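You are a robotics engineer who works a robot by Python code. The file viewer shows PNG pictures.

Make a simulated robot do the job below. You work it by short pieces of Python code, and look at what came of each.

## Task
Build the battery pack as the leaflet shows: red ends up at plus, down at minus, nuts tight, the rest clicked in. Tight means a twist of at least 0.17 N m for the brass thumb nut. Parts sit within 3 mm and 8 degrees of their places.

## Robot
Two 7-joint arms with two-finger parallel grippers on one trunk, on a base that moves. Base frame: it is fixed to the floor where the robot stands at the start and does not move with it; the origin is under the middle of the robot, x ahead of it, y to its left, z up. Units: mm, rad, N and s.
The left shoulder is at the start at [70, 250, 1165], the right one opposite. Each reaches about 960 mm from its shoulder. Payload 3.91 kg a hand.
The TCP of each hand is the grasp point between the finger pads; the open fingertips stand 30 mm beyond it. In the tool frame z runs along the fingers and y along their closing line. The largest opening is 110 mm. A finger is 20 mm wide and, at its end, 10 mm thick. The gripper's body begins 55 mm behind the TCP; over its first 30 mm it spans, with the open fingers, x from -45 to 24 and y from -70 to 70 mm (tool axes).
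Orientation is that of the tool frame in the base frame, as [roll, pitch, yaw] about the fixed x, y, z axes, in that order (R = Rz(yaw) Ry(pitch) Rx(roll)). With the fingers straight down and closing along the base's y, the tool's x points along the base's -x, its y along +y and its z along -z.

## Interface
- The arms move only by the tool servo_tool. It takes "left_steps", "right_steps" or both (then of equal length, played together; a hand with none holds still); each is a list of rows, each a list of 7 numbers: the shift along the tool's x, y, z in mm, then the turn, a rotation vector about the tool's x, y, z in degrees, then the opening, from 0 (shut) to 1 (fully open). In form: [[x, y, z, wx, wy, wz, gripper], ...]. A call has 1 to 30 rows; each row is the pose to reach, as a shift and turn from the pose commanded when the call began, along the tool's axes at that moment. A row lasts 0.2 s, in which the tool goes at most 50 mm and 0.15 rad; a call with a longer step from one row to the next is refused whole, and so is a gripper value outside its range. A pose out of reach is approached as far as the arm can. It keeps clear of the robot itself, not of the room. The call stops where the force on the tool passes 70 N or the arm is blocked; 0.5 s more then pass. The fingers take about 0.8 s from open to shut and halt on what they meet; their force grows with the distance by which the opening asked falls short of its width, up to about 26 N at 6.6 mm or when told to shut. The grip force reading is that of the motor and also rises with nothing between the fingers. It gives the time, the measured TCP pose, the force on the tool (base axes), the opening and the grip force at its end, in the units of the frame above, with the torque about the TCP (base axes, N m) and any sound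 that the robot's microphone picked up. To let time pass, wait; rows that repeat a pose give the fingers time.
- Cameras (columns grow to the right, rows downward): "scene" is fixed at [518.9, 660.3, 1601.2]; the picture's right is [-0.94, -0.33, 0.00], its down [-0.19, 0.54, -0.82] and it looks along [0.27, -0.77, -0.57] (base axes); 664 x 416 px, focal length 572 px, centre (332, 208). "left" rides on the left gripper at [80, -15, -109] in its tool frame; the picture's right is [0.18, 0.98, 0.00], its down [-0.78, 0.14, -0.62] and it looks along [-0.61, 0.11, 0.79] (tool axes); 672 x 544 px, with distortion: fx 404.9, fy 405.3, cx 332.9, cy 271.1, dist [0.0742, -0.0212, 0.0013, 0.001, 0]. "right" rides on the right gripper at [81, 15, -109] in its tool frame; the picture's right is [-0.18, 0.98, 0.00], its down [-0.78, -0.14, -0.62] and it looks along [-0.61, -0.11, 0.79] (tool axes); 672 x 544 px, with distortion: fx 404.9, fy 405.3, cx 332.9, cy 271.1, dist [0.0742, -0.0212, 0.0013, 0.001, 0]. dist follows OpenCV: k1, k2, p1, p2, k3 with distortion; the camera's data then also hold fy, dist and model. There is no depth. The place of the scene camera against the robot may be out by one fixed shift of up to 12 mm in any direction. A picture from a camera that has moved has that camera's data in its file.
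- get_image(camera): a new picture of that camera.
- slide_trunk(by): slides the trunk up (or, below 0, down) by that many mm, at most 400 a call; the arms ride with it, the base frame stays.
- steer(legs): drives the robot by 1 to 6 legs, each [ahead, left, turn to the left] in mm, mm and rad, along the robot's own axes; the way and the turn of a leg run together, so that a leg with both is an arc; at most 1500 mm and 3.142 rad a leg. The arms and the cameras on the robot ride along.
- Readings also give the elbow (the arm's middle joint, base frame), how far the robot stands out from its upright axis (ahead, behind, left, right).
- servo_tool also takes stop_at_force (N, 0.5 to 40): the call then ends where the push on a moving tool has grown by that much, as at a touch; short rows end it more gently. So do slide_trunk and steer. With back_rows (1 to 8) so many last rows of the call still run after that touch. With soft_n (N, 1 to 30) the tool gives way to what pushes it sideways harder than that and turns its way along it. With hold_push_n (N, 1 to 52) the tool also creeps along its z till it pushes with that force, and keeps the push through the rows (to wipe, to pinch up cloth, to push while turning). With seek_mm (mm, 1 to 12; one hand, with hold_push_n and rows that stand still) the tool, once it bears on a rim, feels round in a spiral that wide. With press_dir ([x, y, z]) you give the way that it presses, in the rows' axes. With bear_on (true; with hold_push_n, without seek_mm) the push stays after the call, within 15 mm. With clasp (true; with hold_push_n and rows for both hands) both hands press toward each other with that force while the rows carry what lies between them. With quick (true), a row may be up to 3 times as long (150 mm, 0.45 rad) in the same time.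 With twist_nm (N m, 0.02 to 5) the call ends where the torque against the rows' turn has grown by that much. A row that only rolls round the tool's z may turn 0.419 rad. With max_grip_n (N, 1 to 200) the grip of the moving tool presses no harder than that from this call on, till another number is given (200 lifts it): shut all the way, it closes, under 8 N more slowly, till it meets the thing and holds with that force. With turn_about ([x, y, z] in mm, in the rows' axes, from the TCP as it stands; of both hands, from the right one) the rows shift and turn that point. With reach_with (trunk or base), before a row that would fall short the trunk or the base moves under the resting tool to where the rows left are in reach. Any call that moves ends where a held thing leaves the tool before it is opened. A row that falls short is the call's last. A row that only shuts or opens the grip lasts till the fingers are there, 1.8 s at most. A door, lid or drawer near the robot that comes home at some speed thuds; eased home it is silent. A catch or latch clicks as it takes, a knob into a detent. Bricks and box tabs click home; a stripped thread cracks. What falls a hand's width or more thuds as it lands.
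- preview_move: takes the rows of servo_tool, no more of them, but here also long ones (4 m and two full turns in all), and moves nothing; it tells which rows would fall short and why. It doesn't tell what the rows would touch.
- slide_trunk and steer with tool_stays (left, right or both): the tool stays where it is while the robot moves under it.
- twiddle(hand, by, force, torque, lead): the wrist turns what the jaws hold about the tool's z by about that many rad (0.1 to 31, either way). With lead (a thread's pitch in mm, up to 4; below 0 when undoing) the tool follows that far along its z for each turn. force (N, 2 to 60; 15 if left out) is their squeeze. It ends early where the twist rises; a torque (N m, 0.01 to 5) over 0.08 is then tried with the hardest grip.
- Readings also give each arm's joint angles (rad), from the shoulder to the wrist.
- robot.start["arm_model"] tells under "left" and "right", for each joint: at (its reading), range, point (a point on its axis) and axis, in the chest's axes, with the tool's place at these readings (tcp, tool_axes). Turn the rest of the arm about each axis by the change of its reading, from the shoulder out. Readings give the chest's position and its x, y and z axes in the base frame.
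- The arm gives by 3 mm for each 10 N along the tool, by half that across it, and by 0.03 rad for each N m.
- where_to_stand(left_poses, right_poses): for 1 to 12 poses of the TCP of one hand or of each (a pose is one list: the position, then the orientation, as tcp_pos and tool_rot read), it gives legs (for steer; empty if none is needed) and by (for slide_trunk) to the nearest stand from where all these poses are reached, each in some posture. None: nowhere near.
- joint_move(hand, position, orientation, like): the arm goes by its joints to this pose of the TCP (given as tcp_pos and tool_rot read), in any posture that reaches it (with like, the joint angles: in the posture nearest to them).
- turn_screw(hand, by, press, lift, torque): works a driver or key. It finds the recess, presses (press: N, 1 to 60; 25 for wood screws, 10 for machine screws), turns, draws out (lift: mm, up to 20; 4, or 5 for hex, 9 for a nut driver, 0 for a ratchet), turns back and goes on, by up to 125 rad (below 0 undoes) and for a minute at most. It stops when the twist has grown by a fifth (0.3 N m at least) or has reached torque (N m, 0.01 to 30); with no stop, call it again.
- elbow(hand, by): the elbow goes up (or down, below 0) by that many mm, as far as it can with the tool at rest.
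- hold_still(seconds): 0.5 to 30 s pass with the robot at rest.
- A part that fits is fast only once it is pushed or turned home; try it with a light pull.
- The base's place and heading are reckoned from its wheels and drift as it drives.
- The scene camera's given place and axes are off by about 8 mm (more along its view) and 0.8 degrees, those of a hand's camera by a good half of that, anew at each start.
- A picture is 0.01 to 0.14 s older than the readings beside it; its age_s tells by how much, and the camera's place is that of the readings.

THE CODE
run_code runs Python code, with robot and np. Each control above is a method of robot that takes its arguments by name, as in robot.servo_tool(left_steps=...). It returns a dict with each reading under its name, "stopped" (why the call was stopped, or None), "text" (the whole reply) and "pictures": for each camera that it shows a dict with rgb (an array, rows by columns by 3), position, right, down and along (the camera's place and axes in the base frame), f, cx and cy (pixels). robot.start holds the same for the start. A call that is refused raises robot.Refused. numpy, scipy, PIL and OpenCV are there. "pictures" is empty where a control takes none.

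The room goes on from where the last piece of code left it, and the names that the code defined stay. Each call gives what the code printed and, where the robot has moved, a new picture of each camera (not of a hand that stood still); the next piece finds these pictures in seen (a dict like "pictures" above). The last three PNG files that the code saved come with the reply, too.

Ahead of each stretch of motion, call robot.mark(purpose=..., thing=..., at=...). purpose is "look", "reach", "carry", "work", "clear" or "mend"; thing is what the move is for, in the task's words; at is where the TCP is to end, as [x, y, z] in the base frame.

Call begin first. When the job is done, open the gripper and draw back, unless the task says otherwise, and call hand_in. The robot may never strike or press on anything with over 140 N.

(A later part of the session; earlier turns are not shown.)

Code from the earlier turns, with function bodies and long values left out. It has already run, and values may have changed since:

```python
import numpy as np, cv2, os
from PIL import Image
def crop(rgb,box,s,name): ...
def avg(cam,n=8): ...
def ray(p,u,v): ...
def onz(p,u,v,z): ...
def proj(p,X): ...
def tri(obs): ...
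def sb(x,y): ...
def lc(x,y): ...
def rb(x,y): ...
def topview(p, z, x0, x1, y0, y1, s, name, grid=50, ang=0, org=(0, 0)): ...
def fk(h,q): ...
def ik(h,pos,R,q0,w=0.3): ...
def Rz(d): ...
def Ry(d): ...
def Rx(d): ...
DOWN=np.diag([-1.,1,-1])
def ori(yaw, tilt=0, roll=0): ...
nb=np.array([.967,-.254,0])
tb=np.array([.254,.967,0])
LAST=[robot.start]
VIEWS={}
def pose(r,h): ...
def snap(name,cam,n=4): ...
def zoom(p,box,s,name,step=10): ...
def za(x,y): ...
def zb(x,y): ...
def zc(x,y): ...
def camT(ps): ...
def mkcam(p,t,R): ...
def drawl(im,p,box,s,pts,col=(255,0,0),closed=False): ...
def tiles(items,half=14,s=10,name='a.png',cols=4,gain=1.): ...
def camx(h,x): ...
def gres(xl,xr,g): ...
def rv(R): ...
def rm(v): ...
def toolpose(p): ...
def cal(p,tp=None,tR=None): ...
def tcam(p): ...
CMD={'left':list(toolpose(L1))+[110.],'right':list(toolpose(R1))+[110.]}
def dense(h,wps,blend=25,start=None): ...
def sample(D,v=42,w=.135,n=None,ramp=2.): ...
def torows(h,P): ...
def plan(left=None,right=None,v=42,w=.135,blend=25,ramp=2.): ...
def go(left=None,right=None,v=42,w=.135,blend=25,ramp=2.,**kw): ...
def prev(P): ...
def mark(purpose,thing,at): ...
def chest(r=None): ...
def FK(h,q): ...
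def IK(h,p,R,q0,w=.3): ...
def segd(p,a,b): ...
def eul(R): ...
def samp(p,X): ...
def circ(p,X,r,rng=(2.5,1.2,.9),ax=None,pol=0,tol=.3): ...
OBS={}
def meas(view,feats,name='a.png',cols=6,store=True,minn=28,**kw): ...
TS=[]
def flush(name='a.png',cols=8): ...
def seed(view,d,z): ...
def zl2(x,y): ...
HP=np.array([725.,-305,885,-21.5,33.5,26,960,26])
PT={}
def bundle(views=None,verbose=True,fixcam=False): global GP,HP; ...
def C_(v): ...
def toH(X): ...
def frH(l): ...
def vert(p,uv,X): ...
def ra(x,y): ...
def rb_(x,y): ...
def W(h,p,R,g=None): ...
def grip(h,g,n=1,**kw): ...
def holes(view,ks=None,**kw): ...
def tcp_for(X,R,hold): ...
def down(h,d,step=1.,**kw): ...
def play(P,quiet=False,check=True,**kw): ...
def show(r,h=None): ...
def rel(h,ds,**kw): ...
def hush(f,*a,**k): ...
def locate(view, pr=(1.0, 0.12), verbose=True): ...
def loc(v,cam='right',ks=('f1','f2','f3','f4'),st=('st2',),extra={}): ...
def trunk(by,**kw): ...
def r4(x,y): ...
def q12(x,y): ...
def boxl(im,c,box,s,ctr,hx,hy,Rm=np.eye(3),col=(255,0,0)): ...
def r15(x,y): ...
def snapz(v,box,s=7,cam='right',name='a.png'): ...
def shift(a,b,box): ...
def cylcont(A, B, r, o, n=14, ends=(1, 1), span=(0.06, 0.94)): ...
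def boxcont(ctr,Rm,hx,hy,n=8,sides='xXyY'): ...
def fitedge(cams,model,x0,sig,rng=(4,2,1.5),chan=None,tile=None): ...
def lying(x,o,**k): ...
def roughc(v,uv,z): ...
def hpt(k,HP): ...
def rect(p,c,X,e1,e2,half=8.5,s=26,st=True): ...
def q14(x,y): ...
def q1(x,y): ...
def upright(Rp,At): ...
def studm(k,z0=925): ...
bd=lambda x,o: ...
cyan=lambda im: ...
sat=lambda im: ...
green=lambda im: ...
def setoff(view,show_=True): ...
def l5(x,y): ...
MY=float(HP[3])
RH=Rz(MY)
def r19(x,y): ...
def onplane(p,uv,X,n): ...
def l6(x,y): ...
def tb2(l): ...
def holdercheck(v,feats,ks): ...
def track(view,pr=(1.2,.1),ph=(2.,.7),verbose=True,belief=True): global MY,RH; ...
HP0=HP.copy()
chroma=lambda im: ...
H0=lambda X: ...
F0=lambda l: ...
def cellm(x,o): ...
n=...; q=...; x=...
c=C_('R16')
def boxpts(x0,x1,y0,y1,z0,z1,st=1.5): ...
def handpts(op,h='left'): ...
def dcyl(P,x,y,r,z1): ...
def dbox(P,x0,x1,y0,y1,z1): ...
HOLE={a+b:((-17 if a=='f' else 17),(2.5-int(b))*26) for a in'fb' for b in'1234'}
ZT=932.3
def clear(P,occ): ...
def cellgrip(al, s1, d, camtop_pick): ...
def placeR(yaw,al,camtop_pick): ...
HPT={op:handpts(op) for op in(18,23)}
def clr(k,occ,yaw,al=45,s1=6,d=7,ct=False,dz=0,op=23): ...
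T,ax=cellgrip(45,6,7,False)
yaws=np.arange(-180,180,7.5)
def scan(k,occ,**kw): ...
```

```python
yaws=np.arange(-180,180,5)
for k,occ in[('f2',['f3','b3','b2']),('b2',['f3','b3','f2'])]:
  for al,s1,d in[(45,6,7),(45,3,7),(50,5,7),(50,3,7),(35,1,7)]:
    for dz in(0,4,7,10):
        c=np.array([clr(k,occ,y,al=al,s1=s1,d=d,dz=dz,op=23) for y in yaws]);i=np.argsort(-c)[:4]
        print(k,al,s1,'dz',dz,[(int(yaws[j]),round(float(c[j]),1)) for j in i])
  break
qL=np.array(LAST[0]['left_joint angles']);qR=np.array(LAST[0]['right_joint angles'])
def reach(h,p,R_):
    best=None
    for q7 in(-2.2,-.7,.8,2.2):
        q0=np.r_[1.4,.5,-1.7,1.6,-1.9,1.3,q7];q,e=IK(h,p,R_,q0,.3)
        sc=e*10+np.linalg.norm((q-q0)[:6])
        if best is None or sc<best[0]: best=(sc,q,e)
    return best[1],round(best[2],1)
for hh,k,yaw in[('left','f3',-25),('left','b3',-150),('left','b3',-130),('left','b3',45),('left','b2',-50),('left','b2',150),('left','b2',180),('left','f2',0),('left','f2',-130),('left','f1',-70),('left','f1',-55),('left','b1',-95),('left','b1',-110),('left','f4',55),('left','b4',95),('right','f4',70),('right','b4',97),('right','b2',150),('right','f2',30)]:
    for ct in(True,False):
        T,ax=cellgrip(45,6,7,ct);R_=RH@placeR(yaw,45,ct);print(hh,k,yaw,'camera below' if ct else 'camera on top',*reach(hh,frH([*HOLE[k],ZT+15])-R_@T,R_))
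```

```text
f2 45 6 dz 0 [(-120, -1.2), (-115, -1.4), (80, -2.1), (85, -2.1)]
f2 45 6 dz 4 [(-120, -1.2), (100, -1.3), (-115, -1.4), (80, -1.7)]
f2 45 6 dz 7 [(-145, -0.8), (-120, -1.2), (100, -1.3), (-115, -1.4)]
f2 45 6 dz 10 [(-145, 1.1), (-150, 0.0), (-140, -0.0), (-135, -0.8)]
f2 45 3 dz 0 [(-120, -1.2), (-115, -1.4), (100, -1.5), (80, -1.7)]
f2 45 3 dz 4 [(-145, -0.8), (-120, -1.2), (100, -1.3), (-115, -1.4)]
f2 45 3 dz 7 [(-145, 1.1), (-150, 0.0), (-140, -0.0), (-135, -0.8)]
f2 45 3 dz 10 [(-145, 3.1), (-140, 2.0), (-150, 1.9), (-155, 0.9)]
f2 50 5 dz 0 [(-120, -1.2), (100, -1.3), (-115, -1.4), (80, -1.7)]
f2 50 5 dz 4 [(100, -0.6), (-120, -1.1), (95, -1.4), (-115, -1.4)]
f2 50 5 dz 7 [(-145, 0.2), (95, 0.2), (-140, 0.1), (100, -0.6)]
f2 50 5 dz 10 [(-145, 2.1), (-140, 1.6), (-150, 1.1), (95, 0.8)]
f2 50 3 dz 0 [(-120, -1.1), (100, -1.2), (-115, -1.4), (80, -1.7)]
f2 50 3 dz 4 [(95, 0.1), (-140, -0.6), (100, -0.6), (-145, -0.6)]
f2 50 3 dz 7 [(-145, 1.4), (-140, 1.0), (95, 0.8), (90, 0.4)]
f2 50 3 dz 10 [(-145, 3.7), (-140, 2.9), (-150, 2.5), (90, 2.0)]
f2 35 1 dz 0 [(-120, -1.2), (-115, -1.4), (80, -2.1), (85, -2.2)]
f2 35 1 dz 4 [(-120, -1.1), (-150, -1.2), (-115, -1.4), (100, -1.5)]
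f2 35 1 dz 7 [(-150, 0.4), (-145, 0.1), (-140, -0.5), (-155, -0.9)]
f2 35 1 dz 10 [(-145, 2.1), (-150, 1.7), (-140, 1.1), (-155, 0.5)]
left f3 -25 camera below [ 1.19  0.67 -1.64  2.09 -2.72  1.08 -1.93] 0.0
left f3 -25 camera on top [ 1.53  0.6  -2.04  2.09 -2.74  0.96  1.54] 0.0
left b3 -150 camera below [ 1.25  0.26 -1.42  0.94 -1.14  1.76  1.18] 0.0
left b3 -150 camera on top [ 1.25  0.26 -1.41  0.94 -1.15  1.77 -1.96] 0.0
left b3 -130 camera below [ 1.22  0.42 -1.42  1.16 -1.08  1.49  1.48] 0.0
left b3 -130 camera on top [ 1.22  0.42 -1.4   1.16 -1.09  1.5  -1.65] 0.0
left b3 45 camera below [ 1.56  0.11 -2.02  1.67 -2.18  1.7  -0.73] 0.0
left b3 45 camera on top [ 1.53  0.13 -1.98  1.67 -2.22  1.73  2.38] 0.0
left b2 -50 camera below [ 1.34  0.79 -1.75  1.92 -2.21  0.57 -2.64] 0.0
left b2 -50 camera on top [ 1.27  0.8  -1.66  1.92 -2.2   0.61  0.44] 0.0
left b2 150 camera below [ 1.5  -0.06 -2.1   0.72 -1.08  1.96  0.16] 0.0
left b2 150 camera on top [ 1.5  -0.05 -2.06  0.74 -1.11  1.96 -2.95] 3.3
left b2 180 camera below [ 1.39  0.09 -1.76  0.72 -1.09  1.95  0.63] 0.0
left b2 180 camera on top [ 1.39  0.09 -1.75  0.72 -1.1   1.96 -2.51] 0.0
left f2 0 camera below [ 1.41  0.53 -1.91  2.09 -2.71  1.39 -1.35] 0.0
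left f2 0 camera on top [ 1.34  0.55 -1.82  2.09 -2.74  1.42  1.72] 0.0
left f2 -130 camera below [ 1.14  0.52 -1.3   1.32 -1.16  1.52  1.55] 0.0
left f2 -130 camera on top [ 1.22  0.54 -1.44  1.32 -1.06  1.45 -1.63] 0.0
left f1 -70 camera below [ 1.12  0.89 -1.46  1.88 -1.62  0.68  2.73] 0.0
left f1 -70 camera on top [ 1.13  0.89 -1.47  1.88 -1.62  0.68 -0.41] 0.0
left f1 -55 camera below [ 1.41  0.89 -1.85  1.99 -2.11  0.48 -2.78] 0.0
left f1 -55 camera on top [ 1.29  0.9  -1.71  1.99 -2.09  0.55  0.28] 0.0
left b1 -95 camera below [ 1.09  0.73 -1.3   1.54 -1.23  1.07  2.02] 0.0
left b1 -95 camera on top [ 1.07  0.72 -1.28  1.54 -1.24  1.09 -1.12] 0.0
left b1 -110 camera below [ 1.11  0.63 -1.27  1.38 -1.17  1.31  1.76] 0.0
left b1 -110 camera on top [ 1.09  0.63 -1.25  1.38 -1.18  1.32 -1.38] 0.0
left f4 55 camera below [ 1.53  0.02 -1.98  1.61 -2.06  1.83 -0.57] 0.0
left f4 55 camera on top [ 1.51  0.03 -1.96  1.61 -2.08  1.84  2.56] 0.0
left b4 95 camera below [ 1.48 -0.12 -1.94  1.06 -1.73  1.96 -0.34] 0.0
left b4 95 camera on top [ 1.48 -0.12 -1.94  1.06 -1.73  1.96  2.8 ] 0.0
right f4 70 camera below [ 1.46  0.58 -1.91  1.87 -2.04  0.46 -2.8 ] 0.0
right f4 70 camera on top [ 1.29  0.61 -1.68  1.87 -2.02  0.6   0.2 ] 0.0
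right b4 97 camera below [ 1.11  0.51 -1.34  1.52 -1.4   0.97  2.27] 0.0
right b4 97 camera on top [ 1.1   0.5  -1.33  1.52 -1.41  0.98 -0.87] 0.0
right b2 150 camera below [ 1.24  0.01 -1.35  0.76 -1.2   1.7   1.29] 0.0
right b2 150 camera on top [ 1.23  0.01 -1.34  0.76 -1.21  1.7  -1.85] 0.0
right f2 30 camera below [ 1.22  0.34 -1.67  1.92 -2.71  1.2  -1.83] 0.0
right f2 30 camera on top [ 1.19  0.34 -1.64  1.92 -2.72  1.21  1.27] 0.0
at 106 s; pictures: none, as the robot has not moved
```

```python
HPT={};
def hp_(op,h='left'):
    k=(round(op),h)
    if k not in HPT: HPT[k]=handpts(k[0],h)
    return HPT[k]
def clr(k,occ,yaw,al=45,s1=6,d=7,dz=0,ops=(17.5,22.5)):
    T,ax=cellgrip(al,s1,d,False);R_=placeR(yaw,al,False);return min(clear((hp_(op)-T)@R_.T+[*HOLE[k],ZT+dz],occ) for op in ops)
for k,occ,ys,kw in[('f3',[],range(-60,11,10),{}),('b3',['f3'],range(-160,-109,5),{}),('b2',['f3','b3'],range(-60,-24,3),{}),('b2',['f3','b3'],range(-60,-24,3),dict(s1=4)),('f2',['f3','b3'],range(-150,-119,3),dict(s1=4)),('f2',['f3','b3','b2'],range(-155,-129,3),dict(s1=3,dz=9)),('b2',['f3','b3','f2'],range(-50,-24,3),dict(s1=3,dz=9)),
  ('f1',['f2','b2'],range(-95,-44,5),{}),('b1',['f2','b2','f1'],range(-135,-84,5),{}),('b1',['f2','b2'],range(-135,-84,5),{}),('f1',['f2','b2','b1'],range(-95,-44,5),{})]:
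    print(k,occ,kw,' '.join('%d:%.1f'%(y,clr(k,occ,y,**kw)) for y in ys))
OCC=[];LYING={n+str(i+1):(xx,yy) for n,xx in(('F',-33.),('B',62.)) for i,yy in enumerate((238.1,200.3,162.4,124.5))}
THINGS={'spacer':(120,181,-55,55,877),'cover':(109,179,-243,-124,897.5),'handle':(137,151,-206,-160,911)}
def world_clear(P,skip=None):
    Ph=(P-[HP[0],HP[1],0])@Rz(HP[3]);P0=(P-[HP0[0],HP0[1],0])@Rz(HP0[3]);out={'holder':clear(Ph,OCC),'mat':P[:,2].min()-858,'wall':1035-(P@nb).max()}
    for k,(xx,yy) in LYING.items():
        if k==skip: continue
        a_=np.hypot(P0[:,1]-yy,P0[:,2]-868.5)-9;b_=abs(P0[:,0]-xx)-32.5;out[k]=np.where((a_>0)&(b_>0),np.hypot(a_,b_),np.maximum(a_,b_)).min()
    for k,b in THINGS.items(): out[k]=dbox(P0,*b)
    return out
def leaf(p):   # distance of a point to the leaflet card
    n_,t_,z_=p@nb,p@tb,p[2];A=np.array([831,859.]);d=np.array([154,259.]);f=np.clip(np.dot([n_,z_]-A,d)/(d@d),0,1)
    return np.hypot(np.linalg.norm([n_,z_]-A-f*d),max(198-t_,0))
def checkpath(h,P,held=None,skip=None,op=None,ends=(0,0)):
    rows=[tuple(CMD[h])]+list(P[h]);best={};q=np.array(LAST[0][h+'_joint angles']);lf=999
    for i,(a,b) in enumerate(zip(rows,rows[1:])):
        for f in(.5,1):
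            p=a[0]+(b[0]-a[0])*f;R_=a[1]@rm(rv(a[1].T@b[1])*f);Q=hp_(op or max(b[2],1),h)[::3]@R_.T+p
            sets=[('hand',Q)]+([('held',held@R_.T+p)] if held is not None and ends[0]<=i<len(rows)-1-ends[1] else [])
            for nm,Q in sets:
                for k,v in world_clear(Q,skip).items():
                    if v<best.get((nm,k),(99,))[0]: best[(nm,k)]=(round(float(v),1),i+1)
        q,e=IK(h,b[0],b[1],q);pts=FK(h,q)[2]
        lf=min(lf,min(leaf(x) for x in np.r_[np.linspace(pts[3],pts[5],8),np.linspace(pts[5],b[0]-60*b[1][:,2],5)]))
    print(len(P[h]),'rows; close:',{k:v for k,v in best.items() if v[0]<12},'leaflet to arm axis',round(lf),'q',q,round(e,1))
def cellpts(T,ax):
    e1=np.array([0,1.,0]);e2=np.cross(ax,e1);an=np.linspace(0,2*np.pi,16,endpoint=False)
    return np.array([T+ax*s+9*(np.cos(t)*e1+np.sin(t)*e2) for s in np.linspace(0,65,14) for t in an])
def pickpose(name,s1=6,d=7):
    xx,yy=LYING[name];far=name[0]=='F';R_=ori(HP0[3]+(180 if far else 0),45);top=F0([xx+(32 if far else -32),yy,868.5]);T,ax=cellgrip(45,s1,d,False)
    return top-R_@T,R_,T,ax
h='left';tg,RG,T,ax=pickpose('F4');p=CMD[h][0]
Pp=plan(left=[(p+[0,0,115],CMD[h][1],10),(F0([25,60,1030]),Rz(MY-90)@Rx(0)@DOWN,27),(tg+[0,0,80]+RH@[10,0,0],ori(MY-170,40),27),(tg+[0,0,13],RG,27)],blend=[50,60,35])
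checkpath(h,Pp);prev(Pp)
```

```text
f3 [] {} -60:4.2 -50:8.1 -40:10.8 -30:10.8 -20:9.4 -10:8.2 0:6.3 10:3.8
b3 ['f3'] {} -160:9.4 -155:10.0 -150:10.8 -145:11.0 -140:9.3 -135:7.5 -130:5.9 -125:4.5 -120:3.5 -115:1.9 -110:-0.6
b2 ['f3', 'b3'] {} -60:-2.2 -57:-1.2 -54:-0.1 -51:1.0 -48:1.9 -45:1.6 -42:0.6 -39:-0.4 -36:-1.5 -33:-2.6 -30:-3.6 -27:-4.5
b2 ['f3', 'b3'] {'s1': 4} -60:-2.2 -57:-1.2 -54:-0.1 -51:1.0 -48:2.1 -45:1.6 -42:0.6 -39:-0.4 -36:-1.5 -33:-2.6 -30:-3.6 -27:-4.5
f2 ['f3', 'b3'] {'s1': 4} -150:-3.6 -147:-2.6 -144:-1.5 -141:-0.4 -138:0.6 -135:1.6 -132:2.1 -129:1.0 -126:-0.1 -123:-1.2 -120:-2.2
f2 ['f3', 'b3', 'b2'] {'s1': 3, 'dz': 9} -155:-0.0 -152:0.9 -149:1.4 -146:2.3 -143:2.1 -140:1.2 -137:0.9 -134:0.1 -131:-0.2
b2 ['f3', 'b3', 'f2'] {'s1': 3, 'dz': 9} -50:-0.2 -47:-0.1 -44:0.6 -41:1.0 -38:1.8 -35:2.5 -32:1.7 -29:1.0 -26:0.3
f1 ['f2', 'b2'] {} -95:0.8 -90:2.3 -85:3.7 -80:5.0 -75:6.3 -70:7.3 -65:6.8 -60:5.7 -55:4.5 -50:3.1 -45:1.6
b1 ['f2', 'b2', 'f1'] {} -135:1.6 -130:3.1 -125:4.5 -120:3.5 -115:2.8 -110:2.5 -105:2.8 -100:3.4 -95:3.7 -90:2.3 -85:0.8
b1 ['f2', 'b2'] {} -135:1.6 -130:3.1 -125:4.5 -120:5.7 -115:6.8 -110:7.3 -105:6.3 -100:5.0 -95:3.7 -90:2.3 -85:0.8
f1 ['f2', 'b2', 'b1'] {} -95:0.8 -90:2.3 -85:3.7 -80:3.4 -75:2.8 -70:2.5 -65:2.8 -60:3.5 -55:4.5 -50:3.1 -45:1.6
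29 rows; close: {('hand', 'holder'): (11.5, 1), ('hand', 'F4'): (5.9, 29), ('hand', 'F3'): (6.7, 29)} leaflet to arm axis 110 q [ 1.28  0.09 -2.52  0.28 -2.81 -1.96 -2.76] 287.8
left hand would fall short: row 12, 13, 14, 15, 16, 17, 18, 19, 20, 21, 22, 23, 24, 25, 26, 27, 28, 29 (row 12: joint 7 at its end (1 is at the shoulder); short by 11.0 mm and 0.14 rad; another posture of the arm reaches the last pose; with reach_with the robot looks for a place from which the rows are in reach)
at 106 s; pictures: scene
```

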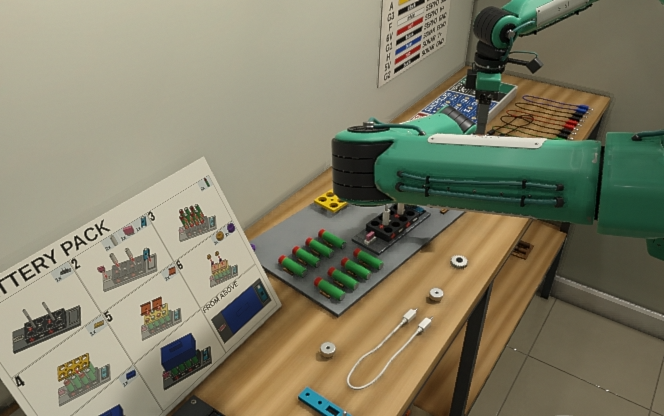

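```python
Pp=plan(left=[(p+[0,0,110],ori(MY+25,12),12),(F0([15,40,1030]),ori(MY+100,20),27),(tg+[0,0,70]+RH@[5,0,0],ori(MY+172,42),27),(tg+[0,0,13],RG,27)],blend=[45,60,35],w=.145)
checkpath(h,Pp);prev(Pp)
```

```text
25 rows; close: {('hand', 'holder'): (11.3, 1), ('hand', 'F4'): (5.9, 25), ('hand', 'F3'): (6.7, 25)} leaflet to arm axis 161 q [ 1.3   0.35 -1.69  0.94 -1.23  1.91  0.59] 0.0
left hand would fall short: row 25 (row 25: joint 7 at its end (1 is at the shoulder); short by 4.0 mm and 2.356 rad; another posture of the arm reaches the last pose; with reach_with the robot looks for a place from which the rows are in reach)
at 106 s; pictures: scene
```

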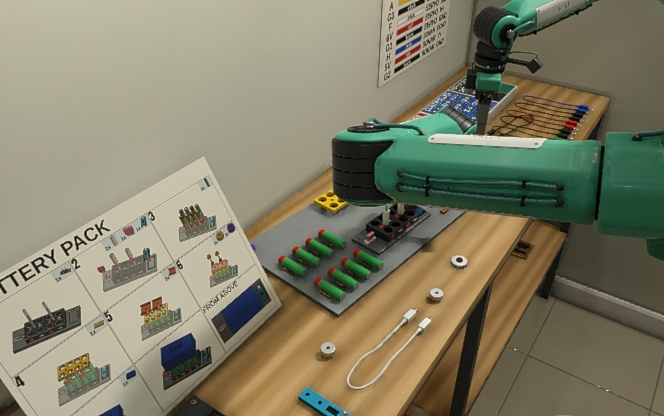

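```python
def torows(h,P):
    p0,R0_,_=CMD[h];out=[];last=np.zeros(3)
    for p,R_,g in P:
        v=rv(R0_.T@R_);n=np.linalg.norm(v)
        if n>1:
            v2=v*(n-2*np.pi)/n
            if np.linalg.norm(v2-last)<np.linalg.norm(v-last): v=v2
        last=v;out.append([float(x) for x in np.r_[R0_.T@(p-p0),np.degrees(v),np.clip(g/110,0,1)]])
    return out
mark('reach','cell',tg);r=play(Pp,max_grip_n=8)
L13=snapz('L13',(240,90,440,290),5,'left')
```

```text
left cmd [ 783.55 -189.75  902.78] read-cmd [ 0.85  0.25 -2.28] [-0.04  0.61  0.2 ]
 t 111.7  chest z 1263.6
  left [784.4, -189.5, 900.5] F [0.5, -0.2, 0.2] T [0.03, 0.01, 0.0] op 26.7 g 0.0 q [ 1.39  0.34 -1.91  0.96 -1.05  1.82  0.56]
at 112 s; pictures: scene, left, a.png
```

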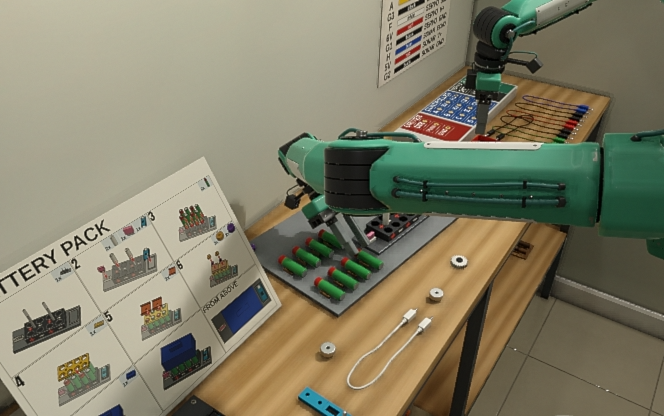

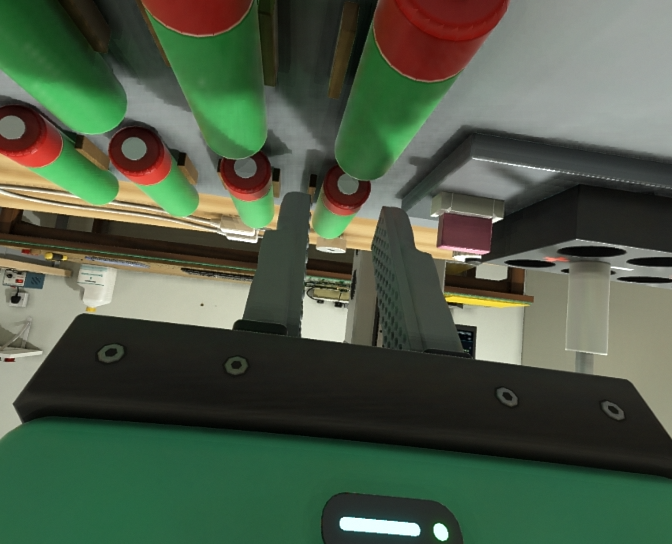

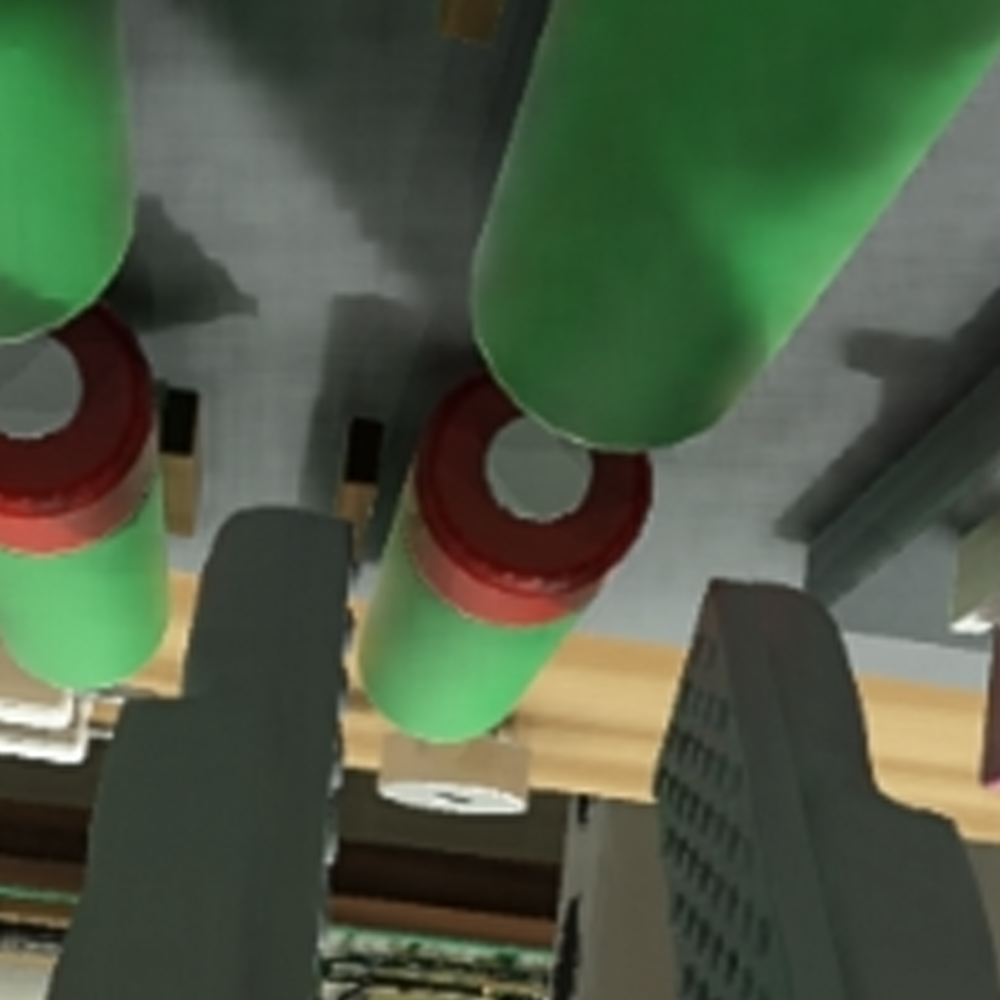

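```python
RH0=Rz(HP0[3]);EY,EZ=RH0[:,1],np.array([0,0,1.])
ROWY=(238.1,200.3,162.4,124.5)
def endfaces(view,row,idx,r):
    c=cal(VIEWS[view]);xx=-1. if row=='F' else 30.;out={}
    for i in idx:
        X=F0([xx,ROWY[i-1],868.5]);u,v=proj(c,X)[0]
        if not(15<u<657): continue
        o=circ(c,X,r,ax=(EY,EZ),rng=(3,1.5,.8) if r<5 else(2.5,1.2,.8))
        if o is None: continue
        print(row,i,H0(o['X']),round(o['r'],2),o['n']);out[i]=o
        hh=2.2*np.abs(proj(c,o['ring'])-o['uv']).max() if r<5 else 1.5*np.abs(proj(c,o['ring'])-o['uv']).max();box=np.r_[o['uv']-hh,o['uv']+hh];s=150/(2*hh)
        im=cv2.warpAffine(c['rgb'],np.array([[s,0,-box[0]*s],[0,s,-box[1]*s]]),(150,150),flags=cv2.INTER_CUBIC);drawl(im,c,box,s,o['ring'],(255,0,255),True);TS.append(im)
    return out
o=endfaces('L13','F',(1,2,3,4),4.);flush('b.png');c=C_('L13');print(H0(c['position']))
o2=circ(c,F0([-65,124.5,868.5]),9,ax=(EY,EZ),rng=(3,1.5,.8));print(H0(o2['X']),o2['r'],o2['n'])
```

```text
F 2 [ -1.   201.04 868.27] 4.07 60
F 3 [ -1.   163.41 868.31] 4.02 54
F 4 [ -1.   125.86 868.33] 4.04 52
[143.49 143.34 918.1 ]
[-65.   125.8  867.05] 9.883038690539891 32
at 112 s; pictures: b.png
```

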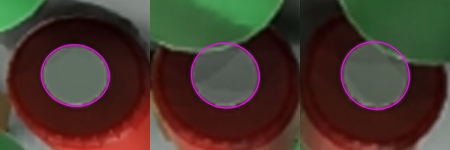

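```python
def topfrom(view,o,i):
    c=cal(VIEWS[view]);ks=sorted(o);k=1.
    if len(ks)>1: k=38.0*(ks[-1]-ks[0])/np.linalg.norm(o[ks[0]]['X']-o[ks[-1]]['X'])
    X=c['position']+(o[i]['X']-c['position'])*k;print('top',H0(X),'scale',round(k,4));return X
def takecell(h,view,name,top,s1=6,d=7):
    _,RG,T,ax=pickpose(name,s1,d);setoff(view,False);tg=top-RG@T;g=CMD[h][2]
    r=go(**{h:[(tg+[0,0,4],RG,g),(tg,RG,g)]},v=7,blend=2,ramp=1,quiet=True)
    r=grip(h,0,max_grip_n=7);return T,ax
def inhand(view,T,ax,plus):
    c=tcam(VIEWS[view]);yt=np.array([0,1.,0]);ut=np.cross(yt,ax);ut*=np.sign(-ut[2]) if 0 else 1
    o=circ(c,T,4. if plus else 7.3,ax=(yt,ut),rng=(2,1.2,.8));T2=o['X']
    def m(x,o_):
        B=T2+ax*63.5+x[0]*yt+x[1]*ut;P,Tn=cylcont(T2+ax*12,B,9.,o_,ends=(0,1),span=(.55,.95),n=6);return P,Tn
    x,q,n=fitedge([c],m,[0,0],[2,3],rng=(4,2,1.5),chan=chroma,tile=300)
    a2=ax*63.5+x[0]*yt+x[1]*ut;a2/=np.linalg.norm(a2);print('top off',(T2-T)@yt,(T2-T)@ut,'r',round(o['r'],2),o['n'],'end off',x,q,n);return T2,a2
top=topfrom('L13',o,4);T,ax=takecell(h,'L13','F4',top)
L14=snapz('L14',(270,140,410,290),6,'left');T2,a2=inhand('L14',T,ax,True);flush('b.png')
```

```text
top [ -2.58 125.67 867.79] scale 1.0109
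left cmd [ 782.52 -188.08  889.07] read-cmd [-0.22  0.78  1.53] [ 0.39  0.25 -0.28]
 t 113.7  chest z 1263.6
  left [782.3, -187.3, 890.6] F [-0.23, 0.24, 0.28] T [-0.01, 0.01, 0.0] op 17.7 g 7.0 q [ 1.38  0.34 -1.92  0.96 -1.07  1.8   0.55]
top off -0.03387690088902583 0.13855059159426739 r 4.07 37 end off [-0.43  0.28] 0.9 10
at 114 s; pictures: scene, left, a.png, b.png
```

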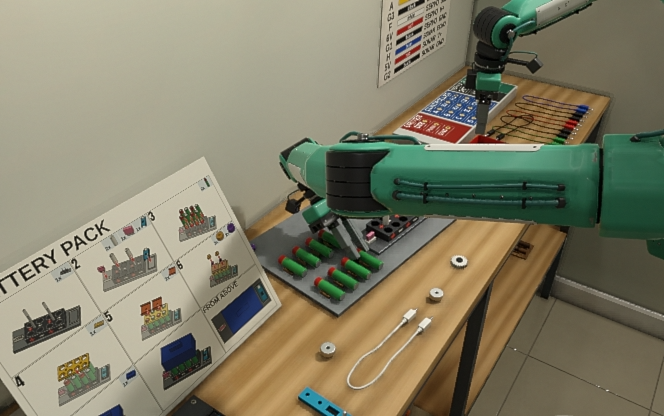

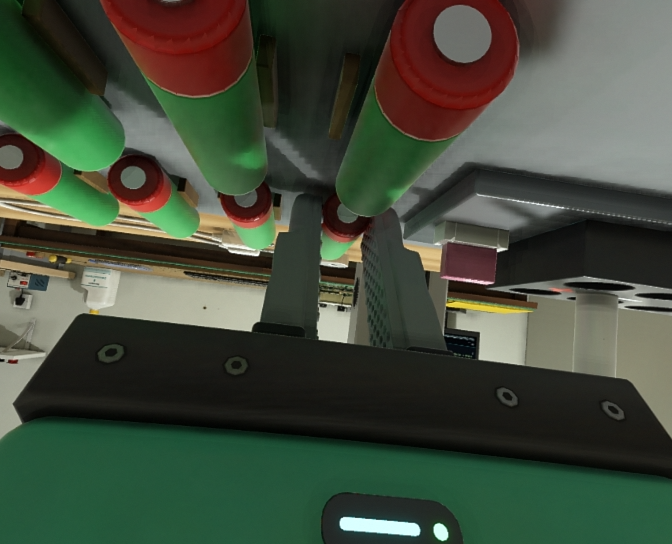

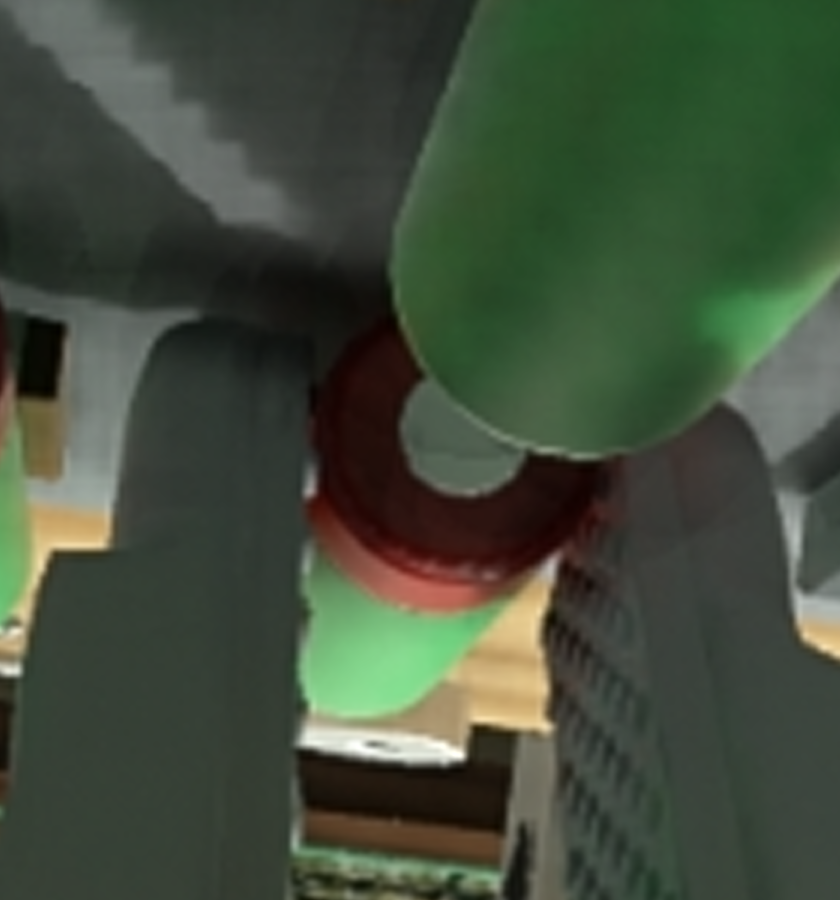

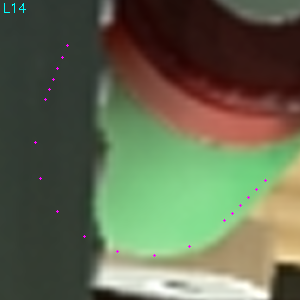

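```python
def placepose(k,yaw,T,ax,zb):
    # tool pose with the held cell upright over hole k, its foot at height zb
    R_=RH@placeR(yaw,45,False);R_=rm(np.cross(R_@ax,[0,0,-1.]))@R_
    return frH([*HOLE[k],zb+65])-R_@T,R_
def via(l,R_,T,g=None): return (frH(l)-R_@T,R_,g)
def slerp(A,B,f): return A@rm(rv(A.T@B)*f)
LY=LYING.pop('F4');tp_,Rp=placepose('f3',-25,T2,a2,893);p,R_,g=CMD[h]
Pp=plan(left=[(p+[0,0,50],slerp(R_,Rp,.08)),via([-45,60,975],slerp(R_,Rp,.6),T2),via([-40,-2,985],Rp,T2),(tp_+[0,0,14],Rp),(tp_,Rp)],blend=[30,40,15,8])
checkpath(h,Pp,cellpts(T2,a2),op=18,ends=(2,0));prev(Pp)
```

```text
15 rows; close: {('hand', 'mat'): (8.1, 1), ('hand', 'F3'): (8.8, 1), ('held', 'holder'): (6.0, 15)} leaflet to arm axis 163 q [ 1.39  0.65 -1.85  2.11 -2.69  1.02  1.37] 0.0
every row is in reach
at 114 s; pictures: scene
```

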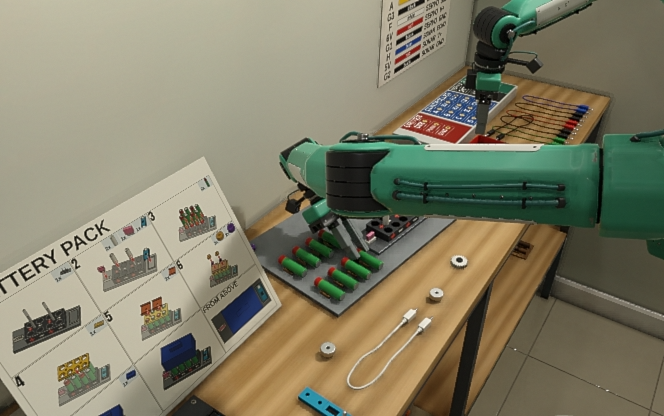

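```python
mark('carry','cell',tp_);r=play(Pp,max_grip_n=18)
L15=snapz('L15',(200,90,480,330),4.5,'left')
```

```text
left cmd [ 696.32 -290.73  966.24] read-cmd [0.08 2.03 1.86] [-0.06  0.06 -0.14]
 t 117.2  chest z 1261.8
  left [696.4, -288.7, 968.1] F [0.8, -0.7, 0.5] T [0.0, 0.04, 0.02] op 17.2 g 16.6 q [ 1.46  0.64 -1.92  2.13 -2.69  1.    1.44]
at 117 s; pictures: scene, left, a.png
```

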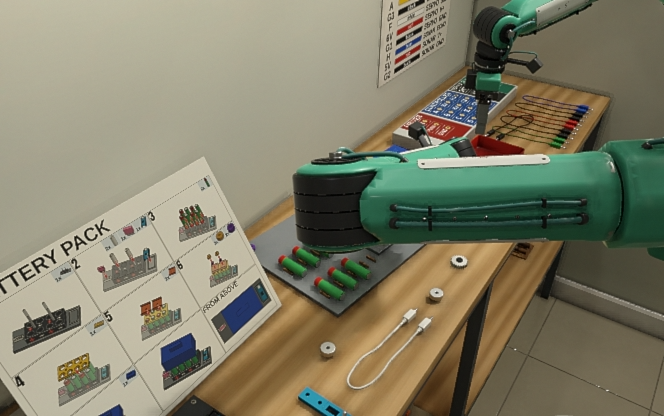

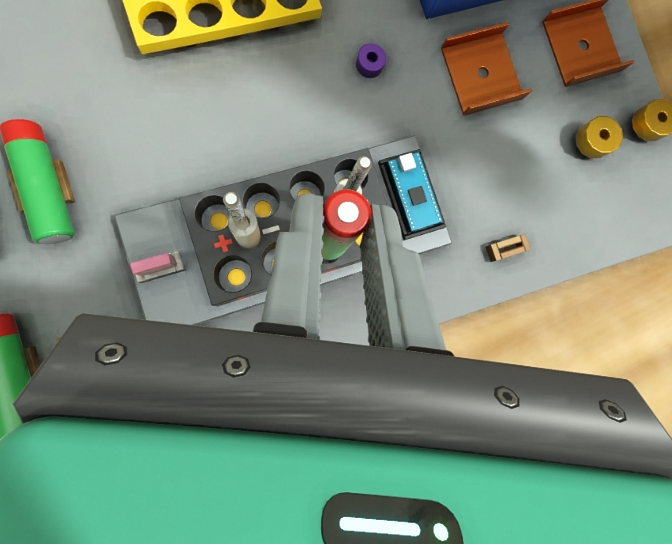

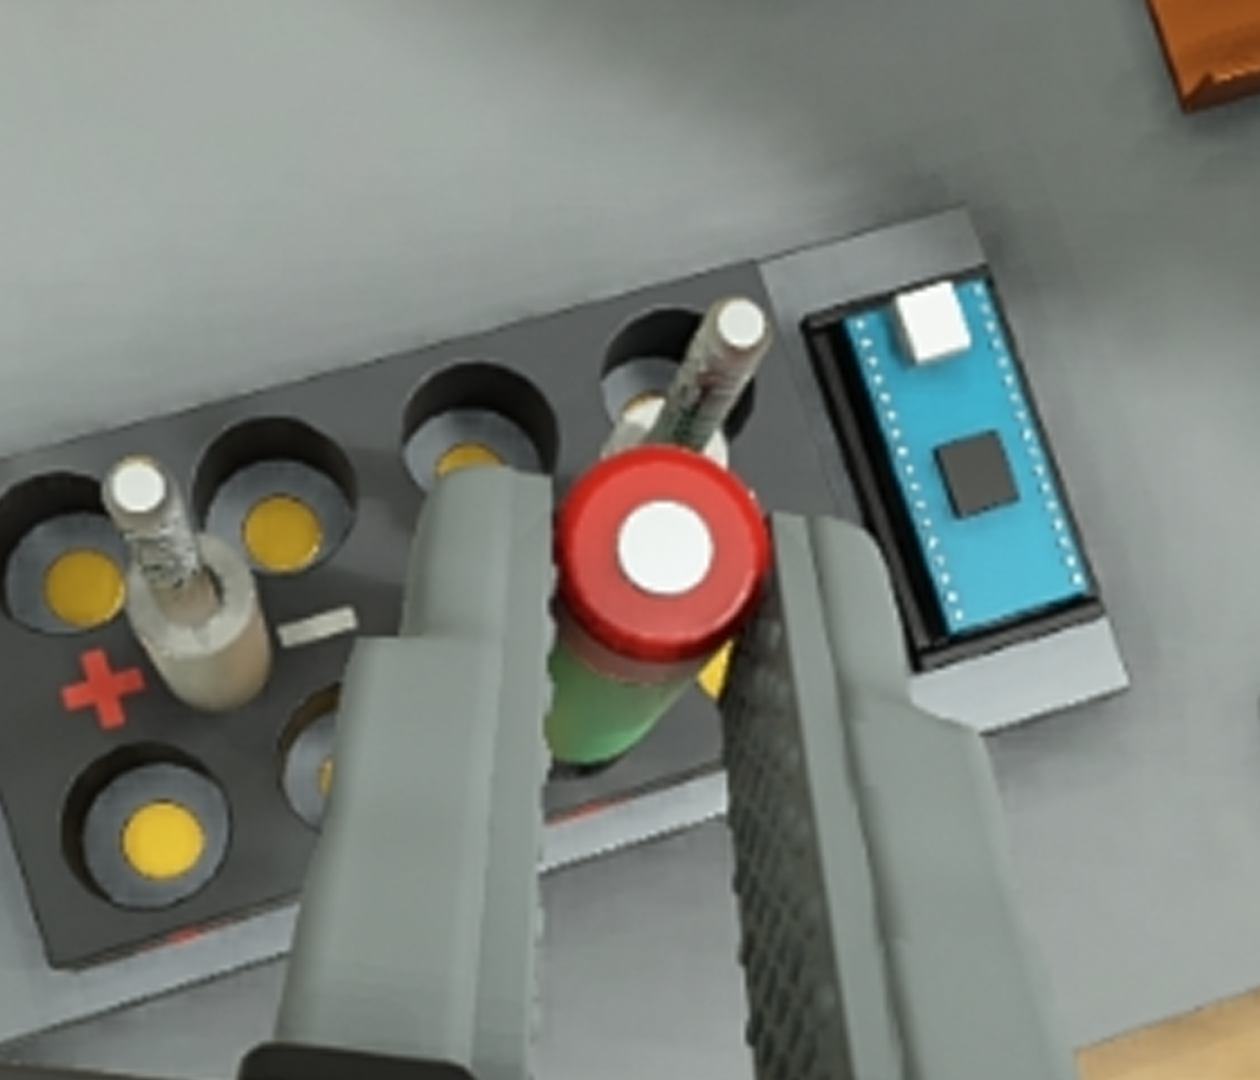

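```python
STATIC={'n1':3.2,'n2':3.2,'p1':3.4,'p2':3.4,'w1':3.}
def see(v,ks,sts=('st1','st2'),static=None,belief=True,**kw):
    for k in [k for (vv,k) in OBS if vv==v]: OBS.pop((v,k))
    VIEWS[v].pop('best',None)
    for it in range(2):
        TS.clear()
        hush(meas,v,{k:(hpt(k,HP),2.) for k in sts},rng=(2.6,1.2,.7) if it==0 else(1,.7),minn=35,pol=-1)
        if it: hush(meas,v,{k:(hpt(k,HP),9.5) for k in ks},rng=(1.3,.8),minn=24,pol=1)
        hush(meas,v,{k:(PT[k],rr) for k,rr in (STATIC if static is None else static).items()},rng=(2.5,1,.8),minn=40)
        out=track(v,verbose=bool(it),belief=belief,**kw)
    return out
tp,tR=see('L15',['f1','b1','b2','b3'])
T3,a3=inhand('L15',T2,a2,True);print('foot',toH(tp+tR@(T3+65*a3)),'top',toH(tp+tR@T3),HOLE['f3']);flush('b.png') if 0 else None
TS[:]=[cv2.resize(t,(150,150)) for t in TS];flush('b.png',cols=6)
```

```text
L15 corr [-0.55 -0.19 -0.06 -0.02 -0.26  0.  ] holder moved [-0.56  0.29  0.26] -> [ 731.06 -300.35  884.65  -21.72] n 11 rms 0.82
top off 0.11779974821975424 0.1736364291480646 r 3.88 60 end off [ 0.95 -0.71] 0.8 10
foot [-18.03 -13.35 895.  ] top [-17.19 -12.87 959.99] (-17, -13.0)
at 117 s; pictures: b.png
```

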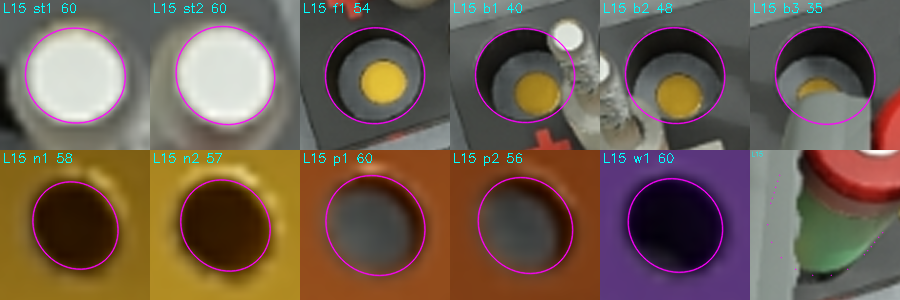

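```python
def insert(h,k,yaw,T,ax,zb=867.3,over=7,F=16,lead=.2):
    p1,Rp=placepose(k,yaw,T,ax,888);p2,_=placepose(k,yaw,T,ax,zb);fw=RH@Rz(yaw)@[1,0,0];g=CMD[h][2]
    mark('work','cell',p2)
    wp=[(p1,Rp,g),(p2,Rp,g)]+([(p2+[0,0,-over]+fw*over*lead,Rp,g)] if over else [])
    return go(**{h:wp},v=3.2,blend=[1.5,.3][:len(wp)-1],ramp=1,stop_at_force=F)
am=(a2+a3)/np.linalg.norm(a2+a3)
r=insert(h,'f3',-25,T3,am)
L16=snapz('L16',(200,90,480,330),4.,'left');tp,tR=see('L16',['f1','b1','b2','b3'],belief=False);TS.clear();print('top',toH(tp+tR@T3))
```

```text
left cmd [ 695.87 -290.53  939.58] read-cmd [-0.87 -0.07 -0.08] [-0.28 -0.41 -0.18]
 t 120.4 STOP chest z 1263.3
  left [695.0, -290.6, 939.5] F [0.4, 0.0, 1.6] T [-0.03, -0.05, -0.01] op 17.2 g 16.8 q [ 1.4   0.63 -1.93  2.09 -2.79  1.    1.46]
  > stopped in row 12 (left hand): the force on the tool changed by as much as was asked
L16 corr [ 0.24  0.55  0.55  0.18  0.08 -0.  ] holder moved [0.18 0.24 0.05] -> [ 730.58 -300.1   884.65  -21.74] n 10 rms 0.85
top [-16.11 -13.45 931.9 ]
at 120 s; pictures: scene, left, a.png
```

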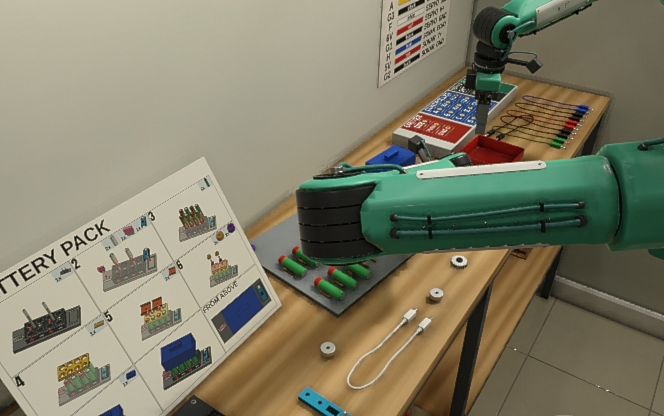

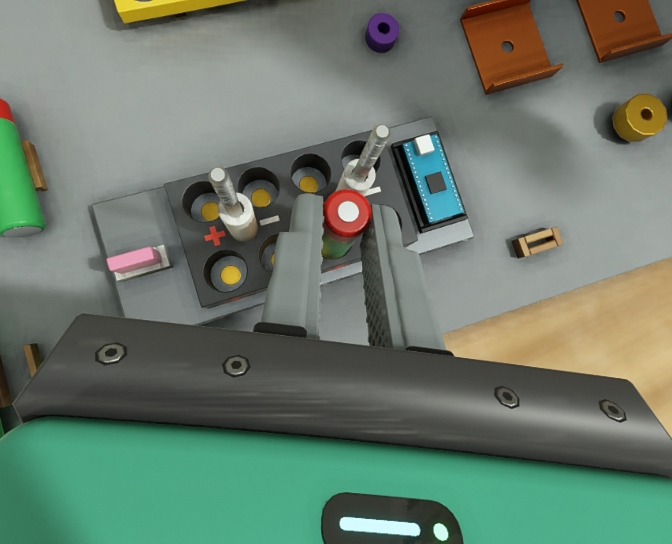

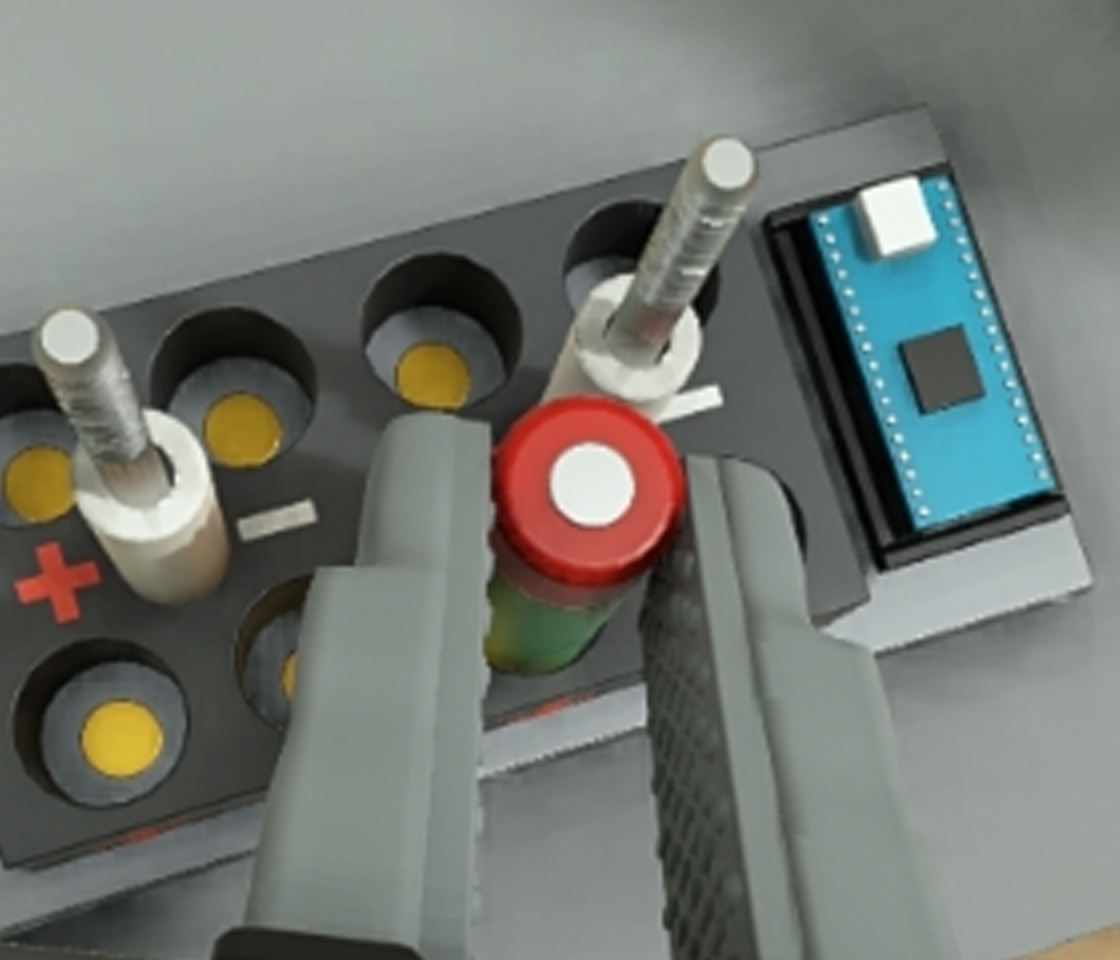

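```python
fw=RH@Rz(-25)@[1,0,0];p0=CMD[h][0].copy()
r=rel(h,[np.array([0,0,-z])+fw*z*.2 for z in(2,4,6,8,10,12,13)],stop_at_force=30,max_grip_n=26)
L17=snap('L17','left');tp,tR=see('L17',['f1','b1','b2','b3'],belief=False);TS.clear();print('top',toH(tp+tR@T3),CMD[h][0]-p0)
```

```text
left cmd [ 697.65 -292.43  926.58] read-cmd [-1.05  1.53 11.62] [-0.92 -1.32 -0.22]
 t 122.2  chest z 1264.6
  left [696.6, -290.9, 938.2] F [-1.6, 4.9, 31.1] T [-0.29, -0.37, 0.06] op 17.1 g 25.6 q [ 1.38  0.63 -1.92  2.08 -2.82  1.    1.46]
L17 corr [-0.87 -0.31  0.4   0.12 -0.13 -0.  ] holder moved [-0.22  0.15  0.16] -> [ 731.09 -300.41  884.65  -21.74] n 10 rms 0.91
top [-16.13 -14.1  931.4 ] [  1.78  -1.89 -13.  ]
at 122 s; pictures: scene
```

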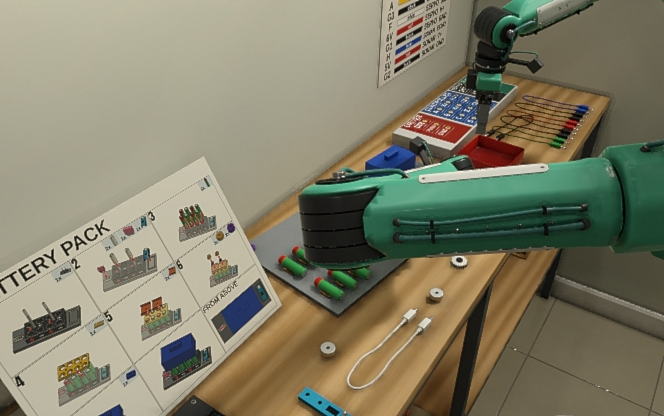

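```python
d=p0-CMD[h][0]
r=rel(h,[d*.5,d,d+[0,0,1.6],d+[0,0,1.6],d+[0,0,1.6],d+[0,0,1.6]])
L18=snap('L18','left');tp,tR=see('L18',['f1','b1','b2','b3'],belief=False);TS.clear();print('top',toH(tp+tR@T3));print(r['text'][-600:])
```

```text
left cmd [ 695.87 -290.53  941.18] read-cmd [ 0.83  0.53 -1.88] [ 0.05 -0.43  0.01]
 t 123.4  chest z 1261.9
  left [696.7, -290.0, 939.3] F [2.19, -2.09, -1.24] T [-0.12, -0.18, -0.04] op 17.1 g 25.3 q [ 1.39  0.63 -1.92  2.09 -2.78  1.    1.44]
L18 corr [-0.45 -0.62  0.88  0.03 -0.15 -0.04] holder moved [-0.29  0.3   0.17] -> [ 730.81 -300.51  884.65  -21.75] n 10 rms 1.01
top [-15.48 -13.88 932.57]
0, -3.002]
right_wrist_force: [0.2, 0.2, -0.1]
right_mean force: [0.36, -0.22, 0.01]
right_ft_torque: [0.01, 0.02, 0.01]
right_opening: 69.5
right_grasp_force: 0.0
right_joint angles: [1.836, 0.768, -1.995, 1.915, -1.468, 1.283, -2.534]
right_elbow: [323.5, -769.8, 1333.1]
left joints allow a turn about the tool's z of: [4.887, -2.443]
trunk travel left (down, up): [-699.0, 241.0]
robot x, y, heading: [153.0, -164.0, -0.341]
stands out: [602.0, 290.0, 549.0, 596.0]
chest position: [161.9, -165.4, 1261.9]
chest axes: [[0.9414, -0.3374, -0.0045], [0.3374, 0.9414, 0.0004], [0.0041, -0.0019, 1.0]]
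at 123 s; pictures: scene
```

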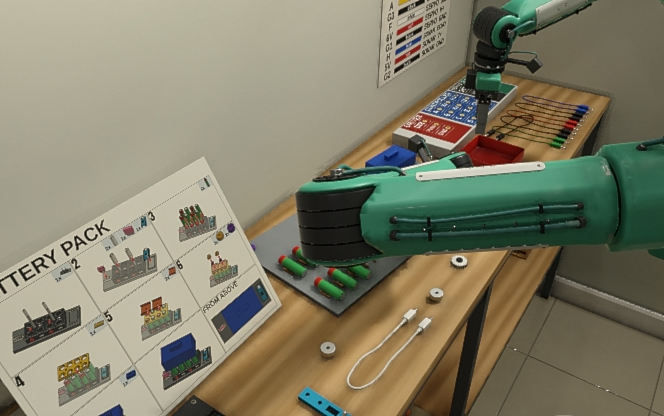

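```python
d=fw*.6
r=rel(h,[d+[0,0,1],d+[0,0,2],d+[0,0,2],d+[0,0,2],d+[0,0,2]])
L19=snap('L19','left');tp,tR=see('L19',['f1','b1','b2','b3'],belief=False);TS.clear();print('top',toH(tp+tR@T3))
Image.fromarray(np.hstack([zoom(VIEWS[v],(290,160,400,280),4.5,None) for v in('L16','L17','L19')])).save('a.png')
```

```text
left cmd [ 696.28 -290.97  943.18] read-cmd [ 0.02 -1.03 -1.68] [ 0.08 -0.29 -0.07]
 t 124.5  chest z 1262.0
  left [696.3, -292.0, 941.5] F [1.82, -1.8, -1.57] T [-0.12, -0.1, -0.02] op 17.1 g 25.6 q [ 1.39  0.63 -1.92  2.09 -2.77  1.    1.44]
L19 corr [-0.32  0.41  0.51 -0.03 -0.26 -0.04] holder moved [-0.52  0.49  0.12] -> [ 730.69 -300.45  884.65  -21.76] n 10 rms 1.06
top [-15.36 -13.83 934.  ]
at 125 s; pictures: scene, a.png
```

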